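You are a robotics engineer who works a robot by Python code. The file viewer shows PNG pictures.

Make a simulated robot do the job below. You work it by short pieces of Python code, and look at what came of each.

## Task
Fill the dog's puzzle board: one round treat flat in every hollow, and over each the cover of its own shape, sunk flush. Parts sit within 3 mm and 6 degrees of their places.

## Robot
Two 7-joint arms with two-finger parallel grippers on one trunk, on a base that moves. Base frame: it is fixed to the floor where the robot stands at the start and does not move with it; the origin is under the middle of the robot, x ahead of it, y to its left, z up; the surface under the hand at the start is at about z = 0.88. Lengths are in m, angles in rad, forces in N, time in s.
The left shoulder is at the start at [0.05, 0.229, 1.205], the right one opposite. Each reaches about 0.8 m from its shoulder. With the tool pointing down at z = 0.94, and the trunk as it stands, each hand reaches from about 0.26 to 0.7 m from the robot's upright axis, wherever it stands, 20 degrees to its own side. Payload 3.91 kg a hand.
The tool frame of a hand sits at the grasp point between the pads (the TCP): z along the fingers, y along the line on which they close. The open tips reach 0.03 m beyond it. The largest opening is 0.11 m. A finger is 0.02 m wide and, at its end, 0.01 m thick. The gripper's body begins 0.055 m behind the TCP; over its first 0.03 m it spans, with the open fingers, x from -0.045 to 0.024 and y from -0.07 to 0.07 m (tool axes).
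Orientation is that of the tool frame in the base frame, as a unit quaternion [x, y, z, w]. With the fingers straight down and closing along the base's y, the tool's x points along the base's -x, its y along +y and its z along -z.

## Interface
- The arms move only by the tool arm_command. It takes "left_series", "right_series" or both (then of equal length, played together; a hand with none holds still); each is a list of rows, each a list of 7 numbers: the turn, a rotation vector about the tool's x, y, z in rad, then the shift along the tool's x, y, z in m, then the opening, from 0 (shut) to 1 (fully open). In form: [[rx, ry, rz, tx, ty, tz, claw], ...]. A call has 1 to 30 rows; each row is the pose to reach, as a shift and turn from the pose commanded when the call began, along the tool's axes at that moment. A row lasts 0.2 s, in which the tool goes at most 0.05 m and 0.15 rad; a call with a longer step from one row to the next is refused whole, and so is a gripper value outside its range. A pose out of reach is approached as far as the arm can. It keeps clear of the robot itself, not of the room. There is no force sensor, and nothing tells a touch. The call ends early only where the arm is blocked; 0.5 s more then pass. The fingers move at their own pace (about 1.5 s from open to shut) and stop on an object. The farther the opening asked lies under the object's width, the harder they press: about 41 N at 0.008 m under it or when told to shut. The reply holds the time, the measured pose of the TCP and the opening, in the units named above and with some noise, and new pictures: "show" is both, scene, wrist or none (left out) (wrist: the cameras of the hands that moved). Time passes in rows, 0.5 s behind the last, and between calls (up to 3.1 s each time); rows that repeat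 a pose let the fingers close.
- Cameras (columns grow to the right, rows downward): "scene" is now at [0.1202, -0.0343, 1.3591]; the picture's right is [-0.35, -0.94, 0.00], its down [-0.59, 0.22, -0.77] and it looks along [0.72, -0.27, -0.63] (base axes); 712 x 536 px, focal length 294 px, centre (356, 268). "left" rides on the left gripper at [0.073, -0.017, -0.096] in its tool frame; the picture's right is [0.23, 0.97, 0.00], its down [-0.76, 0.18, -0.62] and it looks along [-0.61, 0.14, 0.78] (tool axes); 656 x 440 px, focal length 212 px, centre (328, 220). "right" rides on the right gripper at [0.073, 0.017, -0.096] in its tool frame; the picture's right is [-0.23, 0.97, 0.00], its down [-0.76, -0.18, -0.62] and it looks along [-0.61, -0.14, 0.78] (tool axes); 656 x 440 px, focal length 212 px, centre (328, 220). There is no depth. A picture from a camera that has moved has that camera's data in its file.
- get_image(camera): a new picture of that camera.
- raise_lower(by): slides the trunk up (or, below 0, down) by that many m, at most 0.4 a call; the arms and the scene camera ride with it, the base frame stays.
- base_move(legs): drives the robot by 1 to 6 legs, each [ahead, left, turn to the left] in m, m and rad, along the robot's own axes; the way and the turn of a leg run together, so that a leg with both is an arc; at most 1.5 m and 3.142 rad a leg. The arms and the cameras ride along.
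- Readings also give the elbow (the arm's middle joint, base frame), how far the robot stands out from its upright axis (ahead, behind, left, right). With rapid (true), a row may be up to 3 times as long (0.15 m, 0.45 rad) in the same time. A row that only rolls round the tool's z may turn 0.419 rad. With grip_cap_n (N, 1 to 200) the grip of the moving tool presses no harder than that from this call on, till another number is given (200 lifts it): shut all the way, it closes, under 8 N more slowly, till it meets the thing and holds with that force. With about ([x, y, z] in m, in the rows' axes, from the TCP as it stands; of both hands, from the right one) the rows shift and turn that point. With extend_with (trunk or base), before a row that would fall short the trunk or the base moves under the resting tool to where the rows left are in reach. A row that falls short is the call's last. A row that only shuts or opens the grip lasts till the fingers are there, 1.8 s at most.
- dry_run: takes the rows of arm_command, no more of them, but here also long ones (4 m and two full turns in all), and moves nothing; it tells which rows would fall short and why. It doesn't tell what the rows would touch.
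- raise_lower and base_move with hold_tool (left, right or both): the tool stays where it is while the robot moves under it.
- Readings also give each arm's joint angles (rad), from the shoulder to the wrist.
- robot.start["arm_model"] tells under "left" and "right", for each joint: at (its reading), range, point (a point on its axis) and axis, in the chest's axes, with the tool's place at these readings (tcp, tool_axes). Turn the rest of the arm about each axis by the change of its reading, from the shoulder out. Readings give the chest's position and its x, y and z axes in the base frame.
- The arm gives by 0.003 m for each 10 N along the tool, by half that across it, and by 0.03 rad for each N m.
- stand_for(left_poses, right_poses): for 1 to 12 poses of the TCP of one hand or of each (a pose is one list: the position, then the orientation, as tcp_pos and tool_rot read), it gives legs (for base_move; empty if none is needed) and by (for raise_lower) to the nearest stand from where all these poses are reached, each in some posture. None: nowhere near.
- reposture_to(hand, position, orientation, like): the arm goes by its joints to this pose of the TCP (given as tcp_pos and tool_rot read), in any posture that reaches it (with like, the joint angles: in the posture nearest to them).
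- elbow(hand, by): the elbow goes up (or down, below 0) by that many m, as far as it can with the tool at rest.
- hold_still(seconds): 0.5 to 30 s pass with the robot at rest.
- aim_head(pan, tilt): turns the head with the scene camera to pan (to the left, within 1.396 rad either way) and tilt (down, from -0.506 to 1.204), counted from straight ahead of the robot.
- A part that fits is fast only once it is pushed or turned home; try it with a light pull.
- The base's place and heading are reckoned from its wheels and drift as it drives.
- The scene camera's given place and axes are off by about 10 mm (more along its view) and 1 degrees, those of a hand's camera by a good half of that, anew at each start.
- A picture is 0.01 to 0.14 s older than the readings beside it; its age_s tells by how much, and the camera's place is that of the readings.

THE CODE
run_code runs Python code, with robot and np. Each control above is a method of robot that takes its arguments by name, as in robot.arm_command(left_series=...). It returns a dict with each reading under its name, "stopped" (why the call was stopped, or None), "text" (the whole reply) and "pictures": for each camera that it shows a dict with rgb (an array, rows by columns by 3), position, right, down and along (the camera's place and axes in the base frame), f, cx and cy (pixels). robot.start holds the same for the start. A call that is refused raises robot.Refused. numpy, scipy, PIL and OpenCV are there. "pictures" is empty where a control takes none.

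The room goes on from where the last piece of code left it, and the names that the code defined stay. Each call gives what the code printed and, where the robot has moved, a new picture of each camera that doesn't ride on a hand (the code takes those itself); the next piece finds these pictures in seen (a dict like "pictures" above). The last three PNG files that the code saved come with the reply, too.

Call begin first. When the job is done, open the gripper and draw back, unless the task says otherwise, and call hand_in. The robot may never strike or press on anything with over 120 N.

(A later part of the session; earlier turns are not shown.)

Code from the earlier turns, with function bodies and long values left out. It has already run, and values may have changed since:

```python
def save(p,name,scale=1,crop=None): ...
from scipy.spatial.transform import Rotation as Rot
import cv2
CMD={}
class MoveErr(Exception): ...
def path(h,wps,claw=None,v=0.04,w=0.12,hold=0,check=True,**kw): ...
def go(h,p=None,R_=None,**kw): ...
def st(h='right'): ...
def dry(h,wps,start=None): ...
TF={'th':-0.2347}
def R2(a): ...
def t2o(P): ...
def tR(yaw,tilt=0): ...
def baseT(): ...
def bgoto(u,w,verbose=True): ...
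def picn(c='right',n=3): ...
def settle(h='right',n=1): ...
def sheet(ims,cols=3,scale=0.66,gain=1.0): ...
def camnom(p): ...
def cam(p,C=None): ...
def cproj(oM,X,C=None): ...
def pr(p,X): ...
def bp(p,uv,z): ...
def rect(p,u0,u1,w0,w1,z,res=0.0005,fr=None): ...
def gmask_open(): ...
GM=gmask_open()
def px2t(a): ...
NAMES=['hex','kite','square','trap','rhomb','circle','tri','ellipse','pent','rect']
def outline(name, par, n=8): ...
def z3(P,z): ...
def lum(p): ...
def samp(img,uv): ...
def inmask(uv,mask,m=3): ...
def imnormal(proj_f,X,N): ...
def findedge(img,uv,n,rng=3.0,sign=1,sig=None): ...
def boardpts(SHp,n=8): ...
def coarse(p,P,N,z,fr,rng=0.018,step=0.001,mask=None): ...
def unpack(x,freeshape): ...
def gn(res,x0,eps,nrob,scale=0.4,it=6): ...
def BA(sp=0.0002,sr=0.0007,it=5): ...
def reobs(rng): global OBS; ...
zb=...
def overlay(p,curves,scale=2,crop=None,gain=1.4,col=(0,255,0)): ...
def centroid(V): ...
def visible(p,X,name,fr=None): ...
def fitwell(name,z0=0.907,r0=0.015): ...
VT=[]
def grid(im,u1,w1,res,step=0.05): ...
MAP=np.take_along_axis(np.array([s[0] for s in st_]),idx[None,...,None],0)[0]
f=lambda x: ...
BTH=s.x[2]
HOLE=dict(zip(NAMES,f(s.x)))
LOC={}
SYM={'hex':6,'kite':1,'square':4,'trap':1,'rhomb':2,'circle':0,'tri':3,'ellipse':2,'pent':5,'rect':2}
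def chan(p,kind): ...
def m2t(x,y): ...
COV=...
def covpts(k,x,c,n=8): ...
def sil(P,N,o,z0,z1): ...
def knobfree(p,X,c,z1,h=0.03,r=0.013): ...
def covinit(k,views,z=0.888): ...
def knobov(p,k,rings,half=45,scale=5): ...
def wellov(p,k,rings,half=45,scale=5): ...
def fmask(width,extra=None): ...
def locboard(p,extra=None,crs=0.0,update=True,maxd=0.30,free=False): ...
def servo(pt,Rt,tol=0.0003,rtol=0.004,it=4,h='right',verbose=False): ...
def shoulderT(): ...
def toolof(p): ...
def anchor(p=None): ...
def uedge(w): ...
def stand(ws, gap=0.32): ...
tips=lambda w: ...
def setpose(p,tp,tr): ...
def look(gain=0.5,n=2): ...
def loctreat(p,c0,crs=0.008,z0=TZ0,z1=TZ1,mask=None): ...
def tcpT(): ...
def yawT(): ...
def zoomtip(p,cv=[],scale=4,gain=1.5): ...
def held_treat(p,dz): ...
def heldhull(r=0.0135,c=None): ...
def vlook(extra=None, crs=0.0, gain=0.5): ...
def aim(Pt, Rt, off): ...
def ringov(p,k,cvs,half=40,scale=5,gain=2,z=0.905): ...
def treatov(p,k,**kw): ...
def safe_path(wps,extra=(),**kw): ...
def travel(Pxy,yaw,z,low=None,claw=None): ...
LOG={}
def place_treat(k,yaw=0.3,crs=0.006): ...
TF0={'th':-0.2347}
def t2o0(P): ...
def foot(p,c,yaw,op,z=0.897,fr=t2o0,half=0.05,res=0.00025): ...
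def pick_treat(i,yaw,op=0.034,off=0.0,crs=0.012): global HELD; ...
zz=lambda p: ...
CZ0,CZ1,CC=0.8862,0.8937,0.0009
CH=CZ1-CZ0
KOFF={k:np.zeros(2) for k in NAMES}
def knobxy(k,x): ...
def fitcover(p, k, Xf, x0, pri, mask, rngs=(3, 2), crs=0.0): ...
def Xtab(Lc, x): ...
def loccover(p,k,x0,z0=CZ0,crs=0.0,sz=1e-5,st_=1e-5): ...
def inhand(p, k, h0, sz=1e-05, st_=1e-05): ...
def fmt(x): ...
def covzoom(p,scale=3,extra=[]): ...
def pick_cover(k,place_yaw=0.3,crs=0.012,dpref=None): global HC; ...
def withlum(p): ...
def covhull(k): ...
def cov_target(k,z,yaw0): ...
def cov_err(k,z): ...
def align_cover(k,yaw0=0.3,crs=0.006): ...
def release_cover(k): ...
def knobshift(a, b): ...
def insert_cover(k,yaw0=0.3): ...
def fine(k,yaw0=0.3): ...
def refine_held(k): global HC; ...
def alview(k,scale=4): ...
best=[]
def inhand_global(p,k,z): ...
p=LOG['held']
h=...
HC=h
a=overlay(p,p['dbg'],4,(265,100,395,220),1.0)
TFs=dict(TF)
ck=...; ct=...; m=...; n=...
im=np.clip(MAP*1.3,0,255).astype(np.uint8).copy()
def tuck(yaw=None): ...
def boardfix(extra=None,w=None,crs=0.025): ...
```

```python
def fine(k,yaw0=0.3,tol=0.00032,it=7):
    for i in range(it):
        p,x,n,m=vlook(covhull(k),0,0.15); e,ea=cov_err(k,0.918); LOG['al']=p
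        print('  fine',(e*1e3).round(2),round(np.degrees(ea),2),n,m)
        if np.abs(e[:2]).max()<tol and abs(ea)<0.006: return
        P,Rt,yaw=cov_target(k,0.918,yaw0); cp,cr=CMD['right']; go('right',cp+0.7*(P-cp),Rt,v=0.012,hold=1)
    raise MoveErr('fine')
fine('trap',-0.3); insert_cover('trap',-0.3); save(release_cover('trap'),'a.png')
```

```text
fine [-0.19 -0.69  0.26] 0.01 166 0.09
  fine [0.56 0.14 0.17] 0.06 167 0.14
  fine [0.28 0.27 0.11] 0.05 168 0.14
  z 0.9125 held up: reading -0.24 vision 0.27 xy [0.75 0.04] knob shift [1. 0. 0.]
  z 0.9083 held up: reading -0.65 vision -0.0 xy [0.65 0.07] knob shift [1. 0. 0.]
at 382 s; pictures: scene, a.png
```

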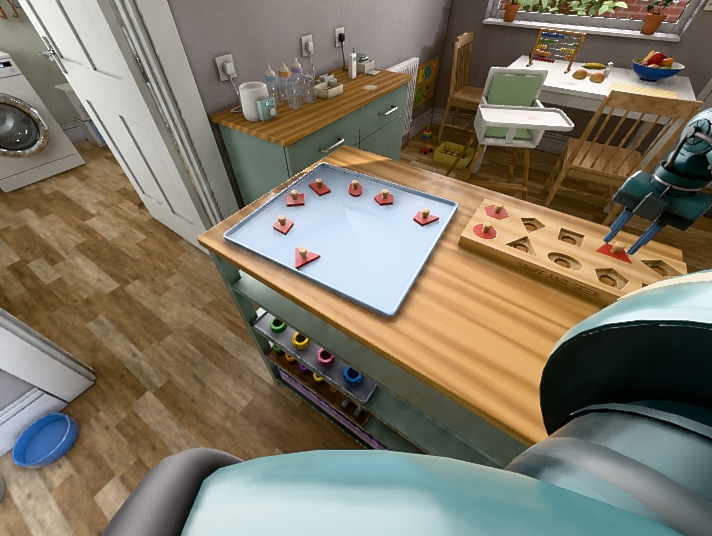

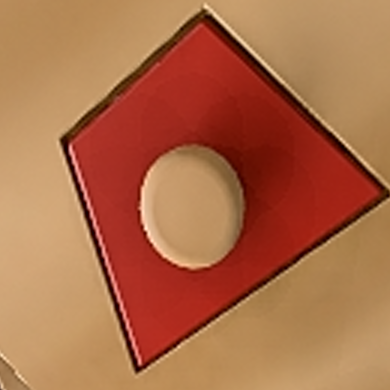

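```python
def align_cover(k,yaw0=0.3,crs=0.006):
    P,Rt,yaw=cov_target(k,0.955,yaw0)
    travel(HOLE[k],yaw,1.0,0.953)
    p,x,n,m=vlook(covhull(k),crs,0.8); print(k,'place yaw',round(yaw,2),'board',(x[:4]*1e3).round(1),n,m)
    for z in (0.930,0.918):
        P,Rt,yaw=cov_target(k,z,yaw0); go('right',P,Rt,v=0.01,hold=2)
        if z>0.92: vlook(covhull(k),0,0.3)
    fine(k,yaw0); h,n2,m2=inhand(LOG['al'],k,HC); print('  in hand now',fmt(h),n2,m2)
    if np.abs(h-HC)[:2].max()>0.0006 or abs(h[2]-HC[2])>0.015: raise MoveErr('moved in hand')
heldview=lambda:overlay(LOG['held'],LOG['held']['dbg'],4,(265,100,395,220),1.0)
tuck(0.3); stand(-0.30,0.325); boardfix()
pick_cover('kite',-0.2); refine_held('kite'); align_cover('kite',-0.2)
save(np.hstack([heldview(),alview('kite')]),'a.png')
```

```text
base [-0.3289 -0.235   1.0869] dt 1.6
boardfix [0.5 2.  2.9] [ 0. -0. -0.] 254 0.13 base [-0.3283 -0.2298  1.086 ] gap 0.32630754089021186
kite pick yaw 2.0 seen off [ 0.6  0.1 -3.2] 38 0.12
  low: knob-tcp [0.21 0.29] 27 0.09 dev [-0.   0.3 -0. ]
  grip 0.0174 xy(0.15,-0.53) yaw 13.29 z -44.80 tilt(-0.0,0.0) 23 0.07
  free fit xy(-0.01,-0.46) yaw 13.52 z -45.41 tilt(-0.1,0.2) 23 0.06
  held 0.0174 xy(0.17,-0.58) yaw 13.58 z -44.80 tilt(-0.0,0.0) 23 0.06
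  lum fit xy(0.10,-0.56) yaw 13.42 z -44.80 tilt(-0.0,0.0) 23 0.09
kite place yaw -0.2 board [-1.1  0.  -1.5  0.3] 215 0.12
  fine [0.78 0.25 0.99] -0.17 175 0.12
  fine [-0.47  0.04 -0.13] 0.36 174 0.18
  fine [-0.41  0.23 -0.29] -0.06 172 0.18
  fine [-0.41  0.2  -0.33] -0.14 173 0.18
  fine [ 0.12 -0.32 -0.1 ] 0.35 176 0.15
  fine [ 0.27 -0.12 -0.15] -0.13 172 0.16
  in hand now xy(0.18,-0.26) yaw 13.44 z -44.80 tilt(-0.0,0.0) 23 0.05
at 408 s; pictures: scene, a.png
```

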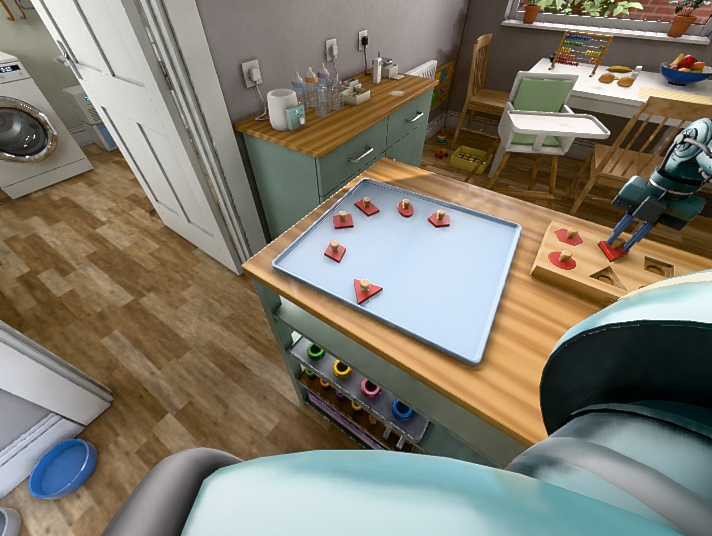

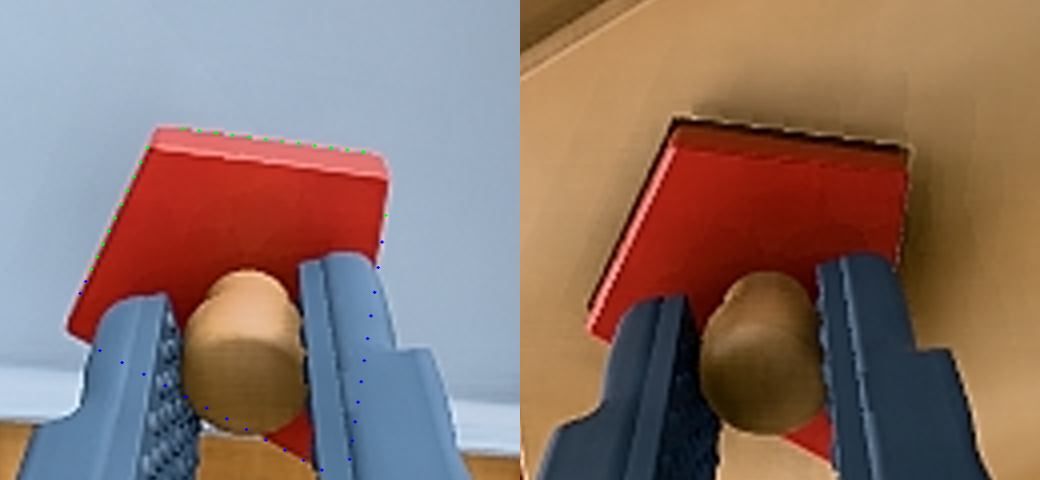

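```python
ims=[]
big=lambda im:cv2.resize(im,(480,480))
def do_place(k,yaw0=0.3):
    align_cover(k,yaw0); insert_cover(k,yaw0); return big(release_cover(k))
try:
    insert_cover('kite',-0.2); ims.append(big(release_cover('kite')))
    pick_cover('pent'); refine_held('pent'); ims.append(heldview()); ims.append(do_place('pent'))
finally:
    save(np.hstack(ims),'a.png')
```

```text
z 0.9125 held up: reading -0.03 vision 0.16 xy [0.1  0.11] knob shift [1. 0. 0.]
  z 0.9083 held up: reading 0.57 vision 0.06 xy [-0.17 -0.21] knob shift [1. 0. 0.]
pent pick yaw 1.06 seen off [ 0.8  1.  -9.9] 52 0.13
  low: knob-tcp [-0.05 -0.52] 25 0.05 dev [ 0.2  1.2 -0.5]
  grip 0.0177 xy(-0.55,-0.33) yaw -15.42 z -44.66 tilt(-0.0,-0.0) 26 0.04
  free fit xy(-0.64,-0.30) yaw -15.35 z -45.10 tilt(-0.1,-0.3) 26 0.02
  held 0.0177 xy(-0.52,-0.32) yaw -15.45 z -44.66 tilt(-0.0,-0.0) 26 0.04
  lum fit xy(-1.13,-0.64) yaw -15.44 z -44.66 tilt(-0.0,-0.0) 14 0.04
pent place yaw 0.31 board [ 0.6  0.6  0.3 -0. ] 212 0.14
  fine [ 0.06 -0.11  0.37] -0.04 162 0.23
  in hand now xy(-0.52,-0.26) yaw -15.42 z -44.66 tilt(-0.0,-0.0) 26 0.05
  z 0.9125 held up: reading -0.5 vision -0.59 xy [-0.2 -0.6] knob shift [1. 0. 0.]
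  z 0.9083 held up: reading -0.71 vision -0.29 xy [-0.17 -0.65] knob shift [1. 0. 0.]
at 434 s; pictures: scene, a.png
```

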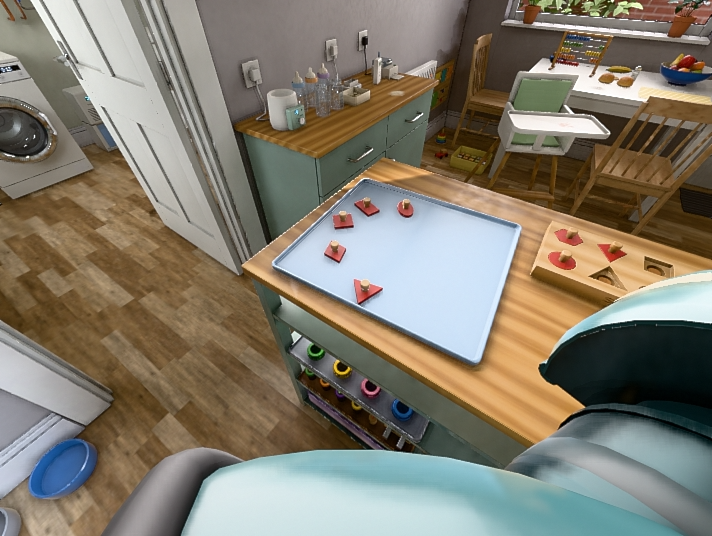

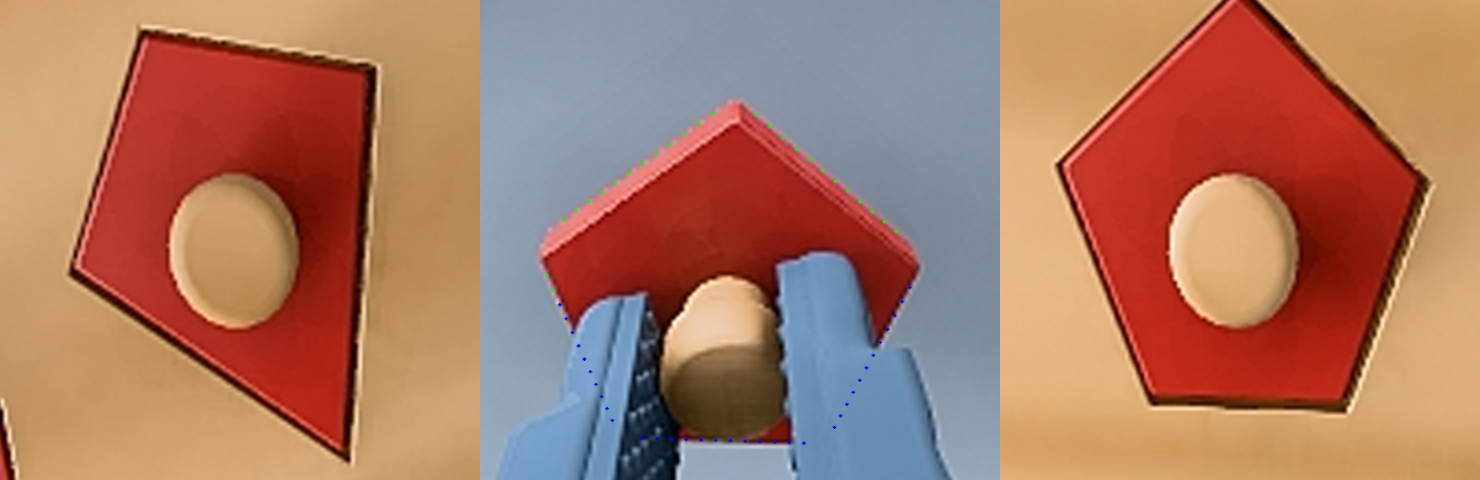

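```python
ims=[]
try:
    tuck(0.6); pick_cover('tri'); refine_held('tri'); ims.append(heldview()); tuck(); ims.append(do_place('tri')); ims.append(alview('tri'))
finally:
    if ims: save(np.hstack(ims),'a.png')
```

```text
tri pick yaw -0.54 seen off [-0.1  0.1 -2.4] 26 0.08
  low: knob-tcp [0.36 0.41] 13 0.07 dev [-0.5 -0.6 -0.8]
  grip 0.0177 xy(-0.10,-0.06) yaw 105.09 z -44.57 tilt(0.0,-0.0) 12 0.03
  free fit xy(-0.16,-0.07) yaw 104.94 z -44.57 tilt(0.1,-0.0) 12 0.03
  held 0.0177 xy(-0.17,-0.07) yaw 104.94 z -44.57 tilt(0.0,-0.0) 12 0.02
Traceback (most recent call last):
  File "code56", line 4, in <module>
    tuck(0.6); pick_cover('tri'); refine_held('tri'); ims.append(heldview()); tuck(); ims.append(do_place('tri')); ims.append(alview('tri'))
                                  ~~~~~~~~~~~^^^^^^^
  File "code48", line 5, in refine_held
    p=LOG['held']; h,n,m=inhand(withlum(p),k,HC); print('  lum fit',fmt(h),n,m)
                         ~~~~~~^^^^^^^^^^^^^^^^^
  File "code43", line 34, in inhand
    return fitcover(p,k,Xf,h0,np.array([1,1,1 if SYM[k] else 1e-5,sz,st_,st_]),fmask(p['width']))
  File "code43", line 20, in fitcover
    if ok.sum()<12: raise MoveErr('cover not seen')
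                    ^^^^^^^^^^^^^^^^^^^^^^^^^^^^^^^
MoveErr: cover not seen
at 445 s; pictures: scene
```

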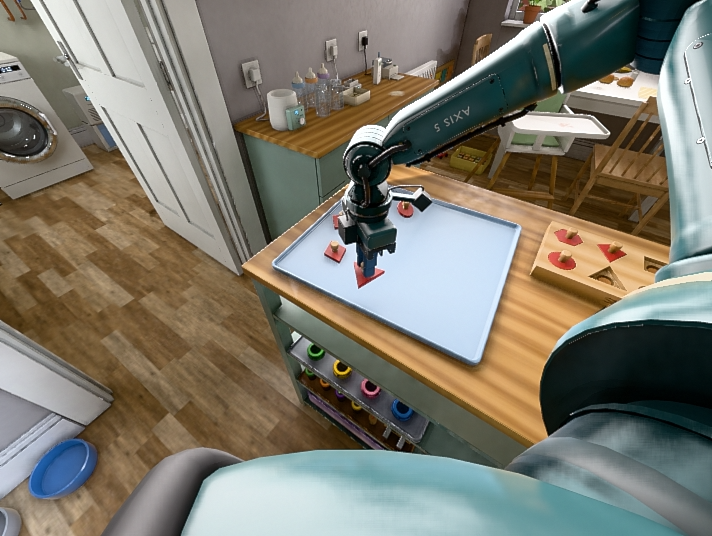

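```python
def covpts(k,x,c,n=8):
    P,N=outline(k,LOC[k],24 if n==12 else n); P=P-N*c
    return P@R2(x[2]).T+x[:2],N@R2(x[2]).T
def refine_held(k):
    global HC
    p=LOG['held']
    try: h,n,m=inhand(withlum(p),k,HC)
    except MoveErr: return
    print('  lum fit',fmt(h),n,m)
    if np.abs(h-HC)[:2].max()<0.0005 and abs(h[2]-HC[2])<0.015: HC=(HC+h)/2
HC,n,m=inhand(LOG['held'],'tri',HC); print(fmt(HC),n,m); refine_held('tri')
a=heldview(); tuck(); align_cover('tri'); save(np.hstack([a,alview('tri')]),'a.png')
```

```text
xy(-0.15,-0.08) yaw 104.96 z -44.57 tilt(0.0,-0.0) 25 0.03
  lum fit xy(-1.89,-0.74) yaw 104.66 z -44.57 tilt(0.0,-0.0) 24 0.04
tri place yaw 0.3 board [-0.2  1.  -1.3  0.6] 227 0.14
  fine [-0.3  -0.25  0.84] -0.16 191 0.17
  in hand now xy(0.05,0.03) yaw 105.09 z -44.57 tilt(0.0,-0.0) 26 0.04
at 452 s; pictures: scene, a.png
```

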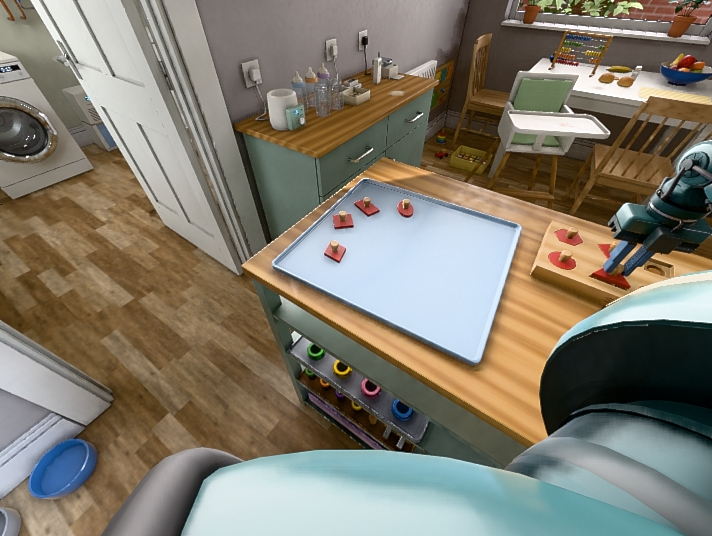

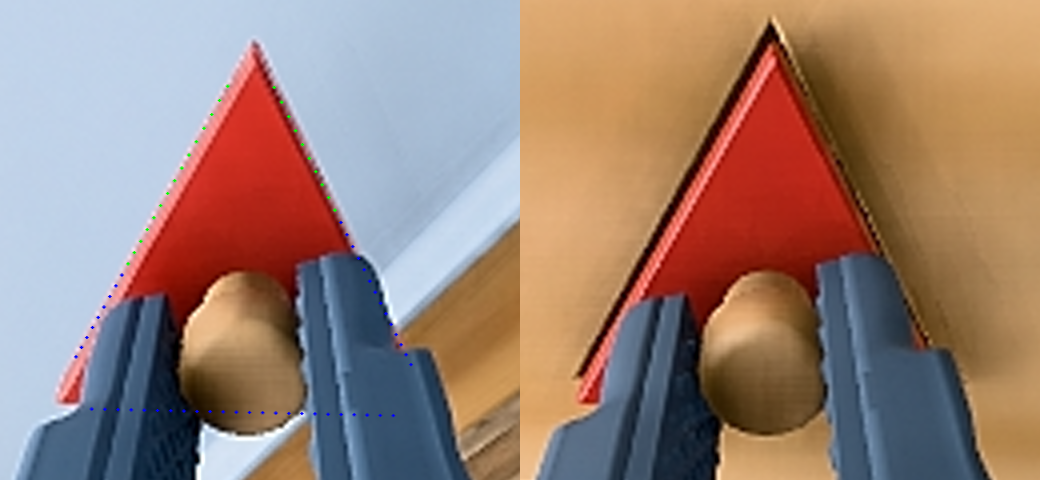

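```python
ims=[]
try:
    insert_cover('tri'); ims.append(big(release_cover('tri')))
    tuck(0.3); pick_cover('rhomb'); refine_held('rhomb'); ims.append(heldview())
    tuck(); stand(-0.48,0.325); boardfix(covhull('rhomb'))
    align_cover('rhomb'); ims.append(alview('rhomb'))
finally:
    if ims: save(np.hstack(ims),'a.png')
```

```text
z 0.9125 held up: reading -0.71 vision 0.18 xy [ 0.01 -0.35] knob shift [1. 0. 0.]
  z 0.9083 held up: reading -0.72 vision -0.27 xy [-0.22 -0.33] knob shift [1. 0. 0.]
Traceback (most recent call last):
  File "code58", line 5, in <module>
    tuck(0.3); pick_cover('rhomb'); refine_held('rhomb'); ims.append(heldview())
               ~~~~~~~~~~^^^^^^^^^
  File "code43", line 42, in pick_cover
    travel(knobxy(k,COV[k]),yaw,0.975,GZ,claw=0.034/0.11)
    ~~~~~~^^^^^^^^^^^^^^^^^^^^^^^^^^^^^^^^^^^^^^^^^^^^^^^
  File "code36", line 14, in travel
    safe_path(wps,[(t2o(np.r_[Pxy,low]),tR(yaw))] if low else [],hold=1,claw=claw)
    ~~~~~~~~~^^^^^^^^^^^^^^^^^^^^^^^^^^^^^^^^^^^^^^^^^^^^^^^^^^^^^^^^^^^^^^^^^^^^^
  File "code36", line 5, in safe_path
    if 'every row' not in t: raise MoveErr(t)
                             ^^^^^^^^^^^^^^^^
MoveErr: right hand would fall short: row 1, 2, 3 (row 1: joint 1, 2 at its end (1 is at the shoulder); short by 0.04 m and 0.07 rad; another posture of the arm reaches the last pose; with extend_with the robot looks for a place from which the rows are in reach)
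at 459 s; pictures: scene, a.png
```

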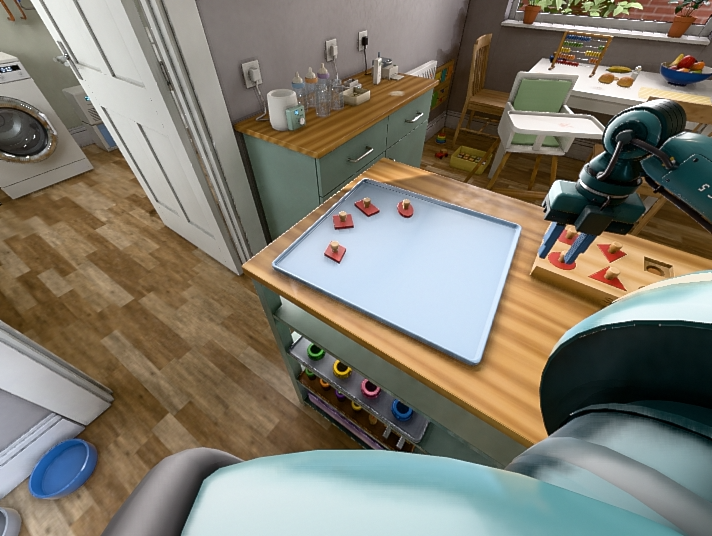

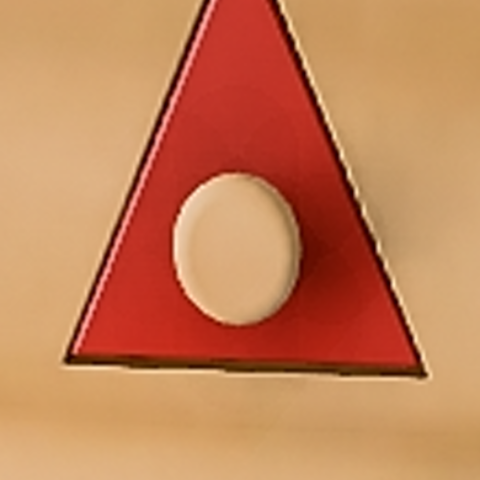

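```python
st()
ims=[]
try:
    stand(-0.29,0.35); stand(-0.08,0.35)
    pick_cover('rhomb',crs=0.02); refine_held('rhomb'); ims.append(heldview())
    tuck(); stand(-0.46,0.35); boardfix(covhull('rhomb'))
    tuck(); stand(-0.50,0.324); boardfix(covhull('rhomb'),crs=0.01)
    align_cover('rhomb'); ims.append(alview('rhomb'))
finally:
    if ims: save(np.hstack(ims),'a.png')
```

```text
right p [ 0.6542 -0.3766  1.015 ] err mm [ 0.7305 -0.7798  0.    ] rot err [-0.0004  0.01   -0.0061] w 0.0314 q [-0.698, 1.234, 0.92, 1.927, -1.744, 1.843, 0.88] elb [0.4723, -0.5984, 1.132] out [0.354, 0.295, 0.526, 0.611] base [0.0688, -0.2529, 0.861] chest [0.0697, -0.2591, 1.2051]
base [-0.3496 -0.2247  1.0879] dt 1.2
base [-0.3591 -0.0154  1.0849] dt 1.9
rhomb pick yaw -0.38 seen off [-0.3 -0.6 -6.9] 71 0.33
  low: knob-tcp [-0.26 -0.72] 37 0.04 dev [ 0.3 -0.2  0.4]
  grip 0.0176 xy(-0.22,-0.00) yaw 165.36 z -44.93 tilt(-0.0,-0.0) 48 0.07
  free fit xy(-0.41,0.01) yaw 165.48 z -45.56 tilt(-0.6,-0.3) 49 0.04
  held 0.0176 xy(-0.19,-0.02) yaw 165.35 z -44.93 tilt(-0.0,-0.0) 48 0.05
  lum fit xy(-0.32,-0.23) yaw 165.35 z -44.93 tilt(-0.0,-0.0) 40 0.03
base [-0.3494 -0.3973  1.0969] dt 2.6
boardfix [-0.2  4.2  5.7] [ 0. -0.  0.] 227 0.15 base [-0.3488 -0.3979  1.0912] gap 0.35301452683296786
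base [-0.3198 -0.437   1.0962] dt 1.4
boardfix [0.3 0.6 0.8] [ 0.  -0.   0.1] 203 0.14 base [-0.3198 -0.4371  1.0954] gap 0.32551450581467917
rhomb place yaw 0.29 board [ 0.8 -0.2 -0.7 -0.5] 169 0.13
  fine [ 0.39  0.02 -0.07] -0.34 147 0.14
  fine [ 0.54  0.19 -0.01] 0.12 147 0.12
  fine [-0.9 -0.2 -0.1] 0.1 145 0.16
  fine [-0.69 -0.16  0.01] 0.11 145 0.14
  fine [ 0.3   0.74 -0.06] 0.15 147 0.13
  fine [-0.6  -0.24 -0.03] -0.37 147 0.13
  fine [ 0.39  0.71 -0.11] 0.14 148 0.14
Traceback (most recent call last):
  File "code59", line 9, in <module>
    align_cover('rhomb'); ims.append(alview('rhomb'))
    ~~~~~~~~~~~^^^^^^^^^
  File "code54", line 9, in align_cover
    fine(k,yaw0); h,n2,m2=inhand(LOG['al'],k,HC); print('  in hand now',fmt(h),n2,m2)
    ~~~~^^^^^^^^
  File "code53", line 8, in fine
    raise MoveErr('fine')
MoveErr: fine
at 488 s; pictures: scene, a.png
```

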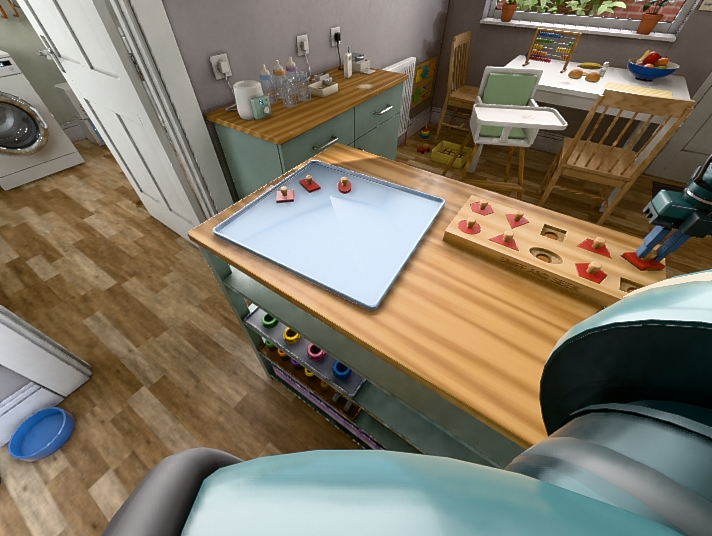

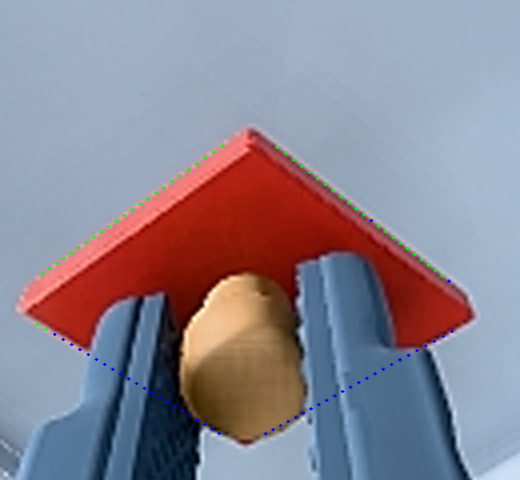

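```python
def fine(k,yaw0=0.3,tol=0.00035,it=8):
    for i in range(it):
        p,x,n,m=vlook(covhull(k),0,0.0); e,ea=cov_err(k,0.918); LOG['al']=p
        print('  fine',(e*1e3).round(2),round(np.degrees(ea),2),n,m)
        if np.abs(e[:2]).max()<tol and abs(ea)<0.007: return
        cp,cr=CMD['right']; Rt=Rot.from_euler('z',-0.6*ea)*cr; P=cp-0.6*np.r_[R2(TF['th'])@e[:2],e[2]]
        go('right',P+[0,0,0.008],Rt,v=0.008,hold=1); go('right',P,Rt,v=0.003,hold=1)
    raise MoveErr('fine')
st(); fine('rhomb'); print(fmt(inhand(LOG['al'],'rhomb',HC)[0])); save(alview('rhomb'),'a.png')
```

```text
right p [ 0.7696 -0.7679  0.9625] err mm [-0.1286  0.1759 -0.3998] rot err [0.     0.     0.0022] w 0.0176 q [-0.63, 1.408, 0.702, 0.883, -1.712, 1.539, 0.01] elb [0.4702, -0.7724, 1.164] out [0.298, 0.295, 0.526, 0.854] base [0.0296, -0.4552, 0.874] chest [0.0339, -0.4567, 1.2054]
  fine [-0.37  0.11 -0.04] 0.13 146 0.16
  fine [-0.25 -0.63  0.28] 0.13 147 0.14
  fine [ 0.72 -0.15 -0.  ] -0.39 147 0.15
  fine [0.32 0.71 0.15] 0.13 147 0.16
  fine [-0.35 -0.88  0.25] 0.12 147 0.15
  fine [-0.34 -0.06  0.02] 0.1 146 0.12
xy(-0.02,-0.14) yaw 165.63 z -44.93 tilt(-0.0,-0.0)
at 496 s; pictures: scene, a.png
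```

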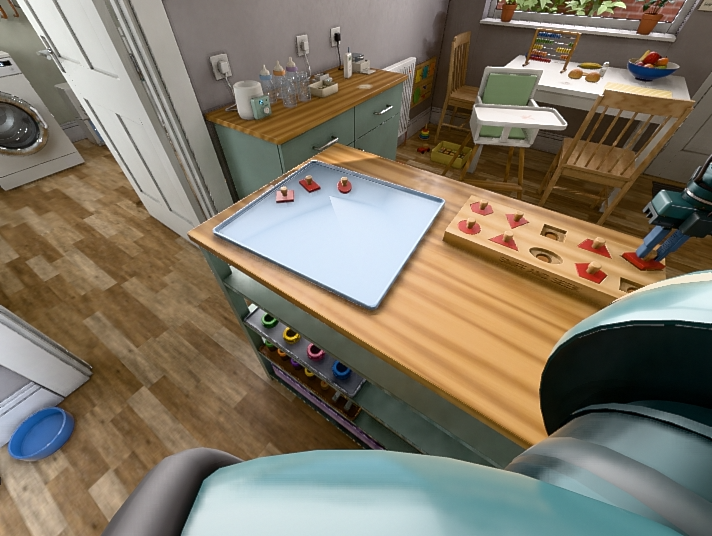

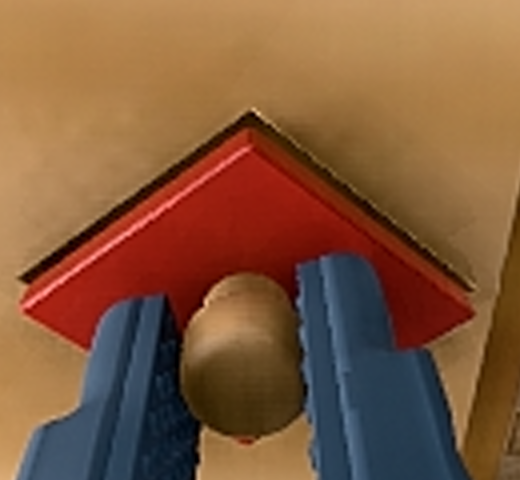

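```python
ims=[]
try:
    insert_cover('rhomb'); ims.append(big(release_cover('rhomb')))
    tuck(0.3); stand(-0.48,0.35); stand(0.02,0.35)
    pick_cover('rect',crs=0.02); refine_held('rect'); ims.append(heldview())
    tuck(); stand(-0.44,0.345); boardfix(covhull('rect'))
    align_cover('rect'); ims.append(alview('rect'))
finally:
    if ims: save(np.hstack(ims),'a.png')
```

```text
z 0.9125 held up: reading -0.21 vision 0.03 xy [-0.09 -0.22] knob shift [1. 0. 0.]
  z 0.9083 held up: reading -1.14 vision -0.15 xy [0.05 0.07] knob shift [1. 0. 0.]
base [-0.3441 -0.4168  1.0905] dt 1.2
base [-0.3561  0.0808  1.0885] dt 3.0
rect pick yaw -0.07 seen off [-1.8  2.  -0.4] 67 0.16
  low: knob-tcp [0.16 0.23] 38 0.07 dev [0.5 0.  0.5]
  grip 0.0179 xy(-0.57,-0.11) yaw 165.08 z -44.95 tilt(0.0,0.0) 48 0.11
  free fit xy(-0.56,-0.27) yaw 165.07 z -44.59 tilt(-0.0,0.1) 48 0.06
  held 0.0178 xy(-0.66,-0.19) yaw 165.06 z -44.95 tilt(0.0,0.0) 48 0.09
  lum fit xy(-0.94,-0.86) yaw 165.14 z -44.95 tilt(0.0,0.0) 47 0.15
base [-0.3495 -0.3775  1.0815] dt 2.8
boardfix [0.4 6.6 8.7] [0. 0. 0.] 237 0.15 base [-0.3494 -0.3784  1.0728] gap 0.3528582318768237
rect place yaw 0.3 board [-0.4 -0.6 -1.1 -0.1] 154 0.19
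  fine [-0.97  0.1  -0.07] -0.16 117 0.25
  fine [-0.34 -0.33 -0.13] -0.14 117 0.23
  in hand now xy(-0.62,-0.21) yaw 165.22 z -44.95 tilt(0.0,0.0) 48 0.07
at 528 s; pictures: scene, a.png
```

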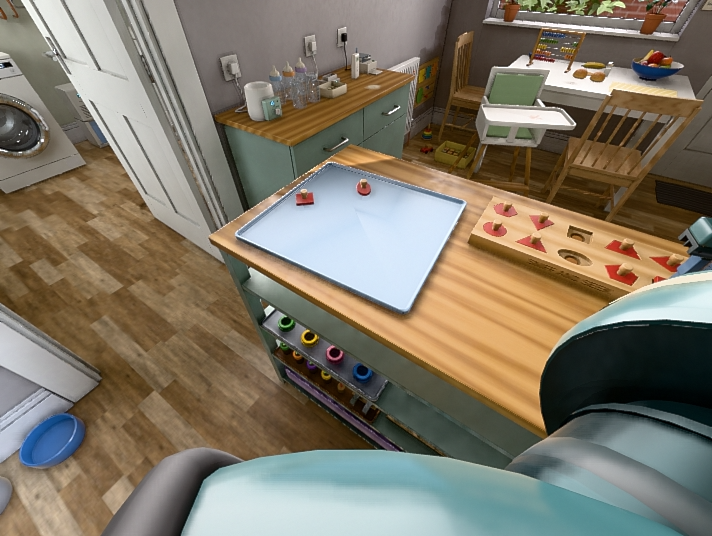

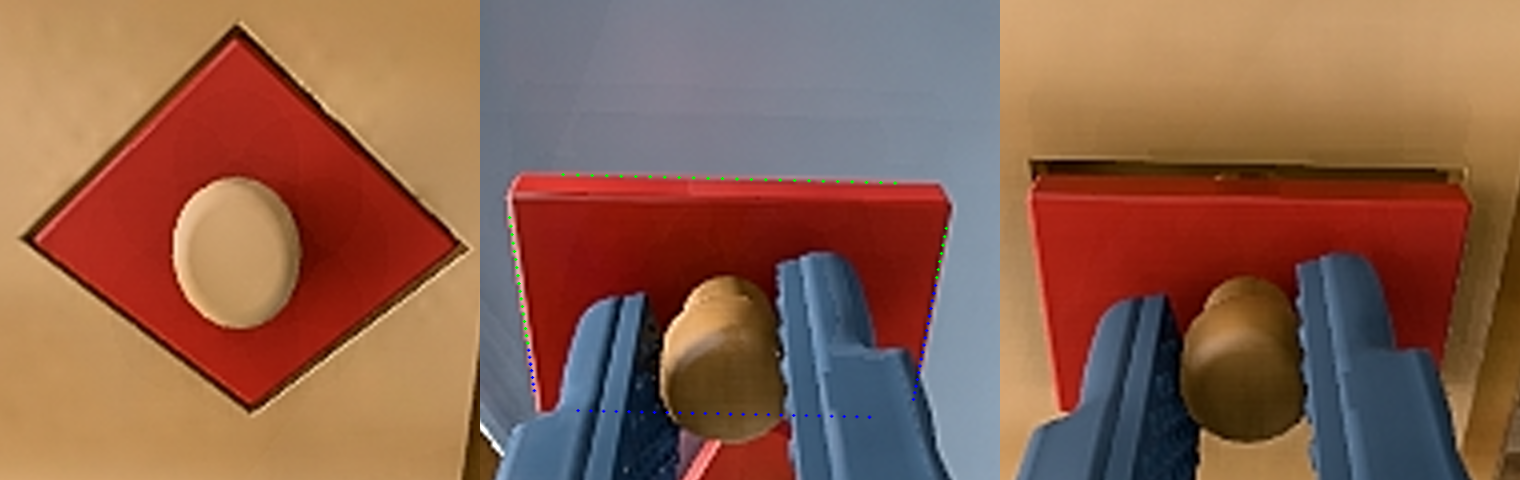

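```python
ims=[]
try:
    insert_cover('rect'); ims.append(big(release_cover('rect')))
    tuck(0.3); stand(0.0,0.35)
    pick_cover('square',crs=0.02); refine_held('square'); ims.append(heldview())
    tuck(); stand(-0.36,0.35); boardfix(covhull('square'))
    tuck(); stand(-0.39,0.325); boardfix(covhull('square'),crs=0.01)
    align_cover('square'); ims.append(alview('square'))
finally:
    if ims: save(np.hstack(ims),'a.png')
```

```text
z 0.9125 held up: reading -2.16 vision -0.23 xy [0.16 0.2 ] knob shift [1. 0. 0.]
  z 0.9083 held up: reading -0.28 vision -0.23 xy [0.08 0.3 ] knob shift [1. 0. 0.]
base [-0.3582  0.0679  1.0771] dt 2.8
square pick yaw 1.06 seen off [0.4 1.7 1.4] 82 0.08
  low: knob-tcp [0.2  0.14] 39 0.14 dev [-1.2 -0.3 -0.6]
  grip 0.0174 xy(0.43,-0.62) yaw -14.60 z -44.61 tilt(-0.0,0.0) 41 0.25
  free fit xy(0.21,-0.48) yaw -14.91 z -45.53 tilt(-0.2,0.0) 41 0.1
  held 0.0174 xy(0.49,-0.59) yaw -14.89 z -44.61 tilt(-0.0,0.0) 41 0.3
base [-0.3519 -0.2955  1.0811] dt 2.4
boardfix [4.1 4.5 3.3] [ 0. -0. -0.] 230 0.13 base [-0.352  -0.2985  1.0809] gap 0.35256146345909645
base [-0.3262 -0.3269  1.0839] dt 1.2
boardfix [-1.5 -0.2  1.5] [ 0. -0. -0.] 246 0.15 base [-0.3245 -0.3259  1.0824] gap 0.32601087288131136
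square place yaw 0.3 board [ 0.8 -0.  -1.1 -0.6] 267 0.11
  fine [ 0.38 -0.29 -0.39] 0.19 231 0.08
  fine [0.08 0.24 0.05] 0.17 232 0.09
  in hand now xy(0.35,-0.41) yaw -14.53 z -44.61 tilt(-0.0,0.0) 41 0.1
at 562 s; pictures: scene, a.png
```

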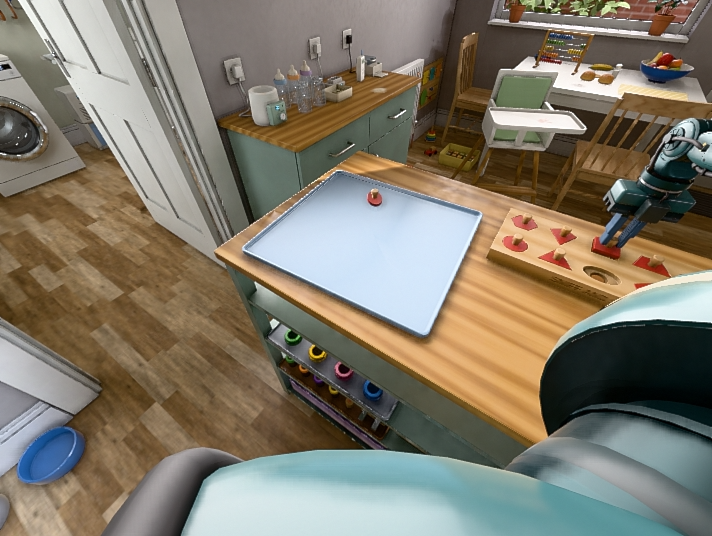

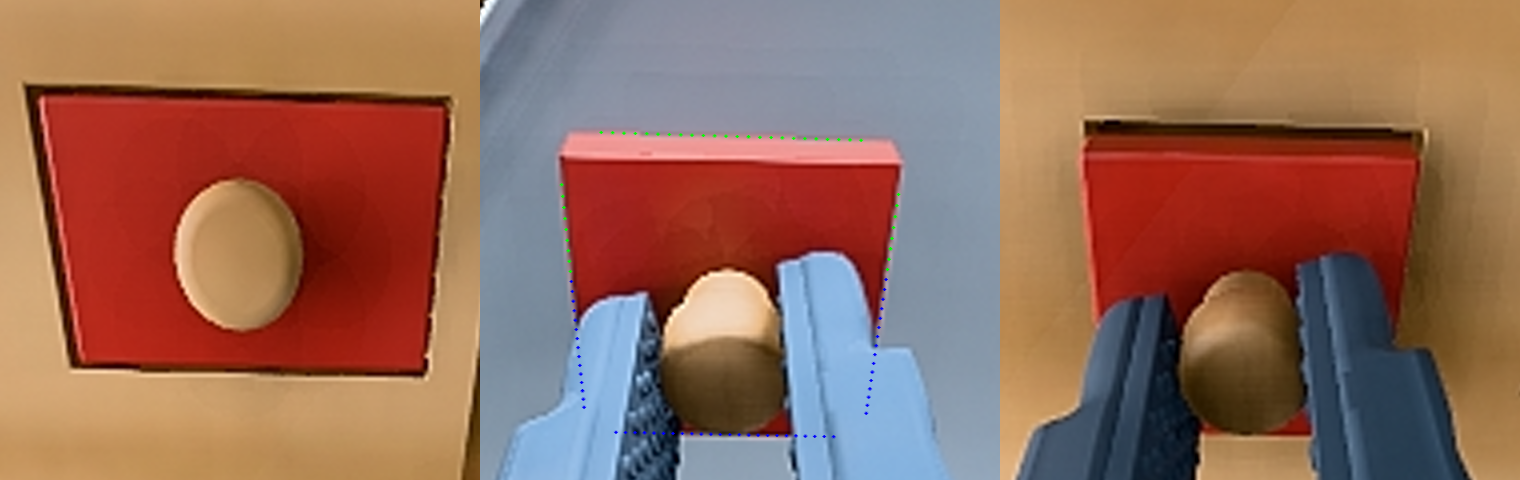

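```python
ims=[]
try:
    insert_cover('square'); ims.append(big(release_cover('square')))
    tuck(0.3); stand(-0.37,0.35); stand(-0.04,0.35)
    pick_cover('ellipse',crs=0.02); refine_held('ellipse'); ims.append(heldview())
    tuck(); stand(-0.36,0.35); boardfix(covhull('ellipse'))
    align_cover('ellipse'); ims.append(alview('ellipse'))
finally:
    if ims: save(np.hstack(ims),'a.png')
```

```text
z 0.9125 held up: reading -0.26 vision -0.37 xy [0.28 0.14] knob shift [1. 0. 0.]
  z 0.9083 held up: reading -0.57 vision -0.03 xy [0.55 0.  ] knob shift [1. 0. 0.]
base [-0.3481 -0.307   1.078 ] dt 1.2
base [-0.3581  0.0239  1.081 ] dt 2.5
ellipse pick yaw -0.6 seen off [ 1.9  6.1 20.2] 79 0.12
  low: knob-tcp [-0.08  0.79] 42 0.1 dev [-1.1  0.4 -0.3]
  grip 0.0177 xy(-0.18,-0.34) yaw 165.96 z -44.71 tilt(-0.0,0.0) 58 0.14
  free fit xy(-0.44,-0.08) yaw 166.53 z -45.71 tilt(0.2,-0.1) 59 0.12
  held 0.0177 xy(-0.24,-0.41) yaw 165.82 z -44.71 tilt(-0.0,0.0) 58 0.12
  lum fit xy(-0.47,-1.18) yaw 164.48 z -44.71 tilt(-0.0,0.0) 55 0.14
base [-0.3495 -0.2943  1.075 ] dt 2.2
boardfix [3.5 6.8 3.6] [-0. -0. -0.] 233 0.13 base [-0.3553 -0.3025  1.0753] gap 0.35596762489159556
ellipse place yaw 0.28 board [ 1.3 -2.3 -0.7  0.7] 240 0.15
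  fine [ 0.13 -0.32  0.29] -0.13 178 0.16
  in hand now xy(-0.31,-0.57) yaw 165.32 z -44.71 tilt(-0.0,0.0) 59 0.11
at 591 s; pictures: scene, a.png
```

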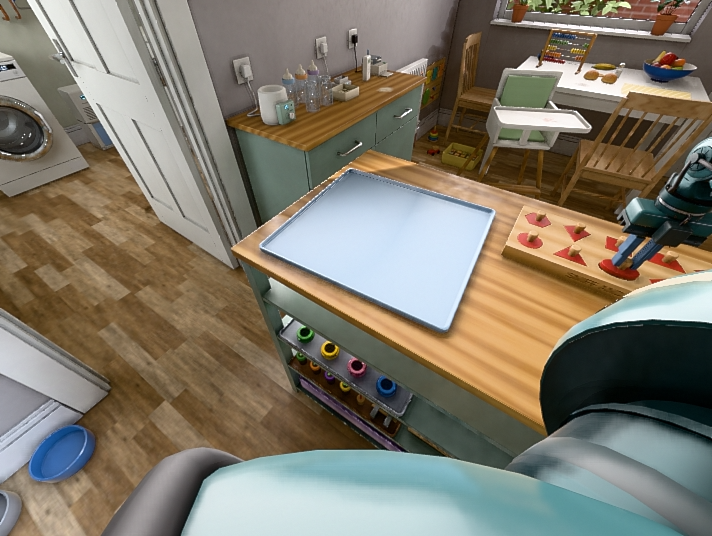

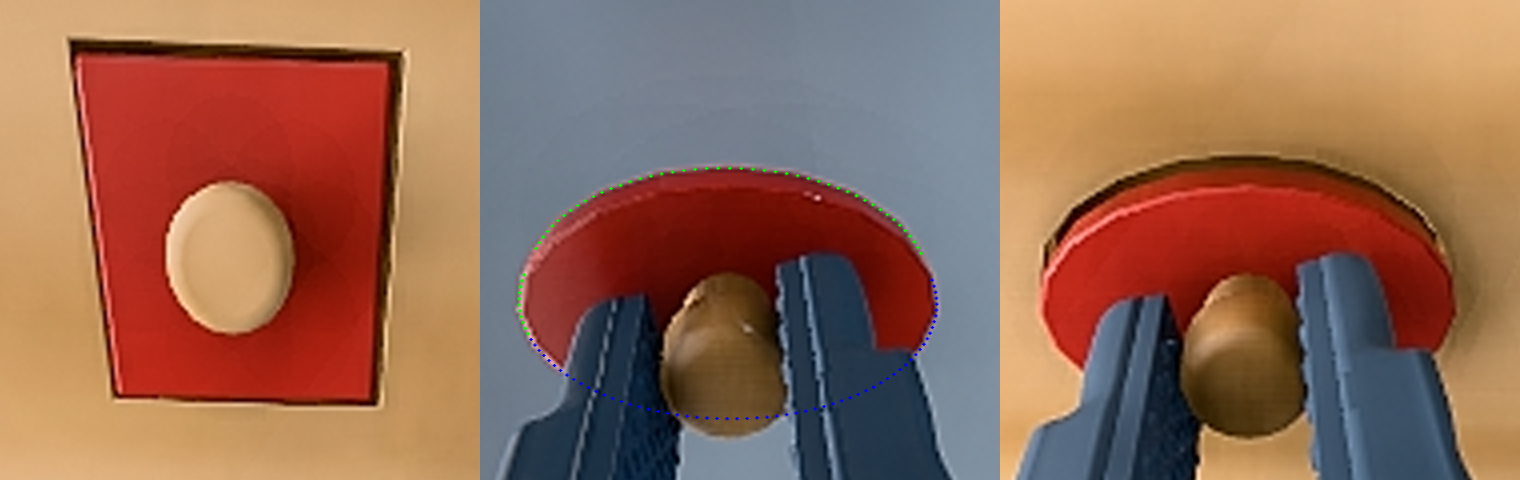

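```python
insert_cover('ellipse'); im=release_cover('ellipse')
FIN=[]
travel([0.36,-0.42],0.25,1.03,claw=1.0)
for P,yaw,tilt in [([0.37,-0.42,1.06],0.23,0.6),([0.38,-0.52,1.02],0.2,0.4),([0.38,-0.31,1.02],0.25,0.4),([0.34,-0.36,1.02],1.6,0.0),([0.33,-0.42,1.03],2.8,0.0),([0.33,-0.42,1.03],1.2,0.0),([0.35,-0.48,1.02],-0.3,0.0),([0.35,-0.48,1.02],-1.4,0.0)]:
    wp=[(t2o(P),tR(yaw,tilt))]; t=dry('right',wp)
    if 'every row' not in t: print(P,yaw,t[:150]); continue
    path('right',wp,hold=2); p,x,n,m=vlook(None,0.003,0.9); p,x,n,m=vlook(None,0,0.0); p['TF']=dict(TF); FIN.append(p)
def fr_of(T):
    def f(P):
        P=np.array(P,float); Q=P.copy(); Q[...,:2]=P[...,:2]@R2(T['th']).T+T['o']; return Q
    return f
for k in NAMES:
    x=np.r_[HOLE[k],BTH,zb,0,0]; P,N=covpts(k,np.zeros(3),0.001,10)
    pts=lambda x:np.c_[P@R2(x[2]).T+x[:2],x[3]+P@R2(x[2]).T@x[4:6]]
    for rng in(2.5,2):
        ob=[]
        for p in FIN:
            TF.update(p['TF']); f=fr_of(p['TF']); oM=cam(p); X=pts(x)
            uv,n=imnormal(lambda X:cproj(oM,f(X)),X,N@R2(x[2]).T); e,g,ok=findedge(chan(p,'rg'),uv,n,rng,-1)
            ok&=inmask(uv,GM)&(g>8)&knobfree(p,X,HOLE[k],zb,0.025,0.012)&(np.linalg.norm(f(X)-oM[0],axis=1)<0.3); ob.append((oM,f,ok,e[ok],n[ok]))
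        nn=sum(o[2].sum() for o in ob); x0=x.copy()
        x,r,J=gn(lambda x:np.r_[np.concatenate([((cproj(c,f(pts(x)[ok]))-e)*n).sum(1) for c,f,ok,e,n in ob]),(x[2]-x0[2])*(1e4 if k=='circle' else 0)],x,1e-6,int(nn),it=4)
    print(k.ljust(8),fmt(x-np.r_[HOLE[k],BTH,zb,0,0]),nn,np.median(np.abs(r)).round(2))
TF.update(FIN[-1]['TF'])
save(overlay(FIN[0],[],3,(150,40,560,250),1.0),'a.png'); save(np.vstack([overlay(FIN[i],[],2,(0,0,656,280),1.0) for i in (4,len(FIN)-1)]),'b.png')
```

```text
z 0.9125 held up: reading 0.99 vision 0.23 xy [-0.06 -0.09] knob shift [1. 0. 0.]
  z 0.9083 held up: reading 0.29 vision -0.12 xy [-0.16 -0.03] knob shift [1. 0. 0.]
hex      xy(0.22,-0.26) yaw -0.18 z -0.42 tilt(-1.0,-2.0) 81 0.1
kite     xy(0.71,0.12) yaw -0.35 z -0.80 tilt(-0.0,-0.2) 170 0.13
square   xy(-0.41,0.44) yaw 0.47 z -0.38 tilt(-0.7,-0.1) 218 0.17
trap     xy(-0.04,0.06) yaw 0.44 z -0.65 tilt(-0.8,0.3) 201 0.13
rhomb    xy(0.16,-0.16) yaw 0.54 z -0.81 tilt(0.1,0.5) 78 0.1
circle   xy(0.14,-0.38) yaw -0.00 z -0.13 tilt(-0.2,-0.8) 85 0.15
tri      xy(0.43,-0.19) yaw 0.06 z -0.36 tilt(-0.7,-0.4) 167 0.17
ellipse  xy(0.20,-0.25) yaw 0.57 z -0.45 tilt(-0.3,-0.1) 328 0.13
pent     xy(0.44,0.53) yaw 0.16 z -0.50 tilt(-0.2,-0.0) 318 0.12
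rect     xy(-0.01,-0.58) yaw -0.02 z -0.52 tilt(0.2,-0.4) 94 0.11
at 616 s; pictures: scene, a.png, b.png
```

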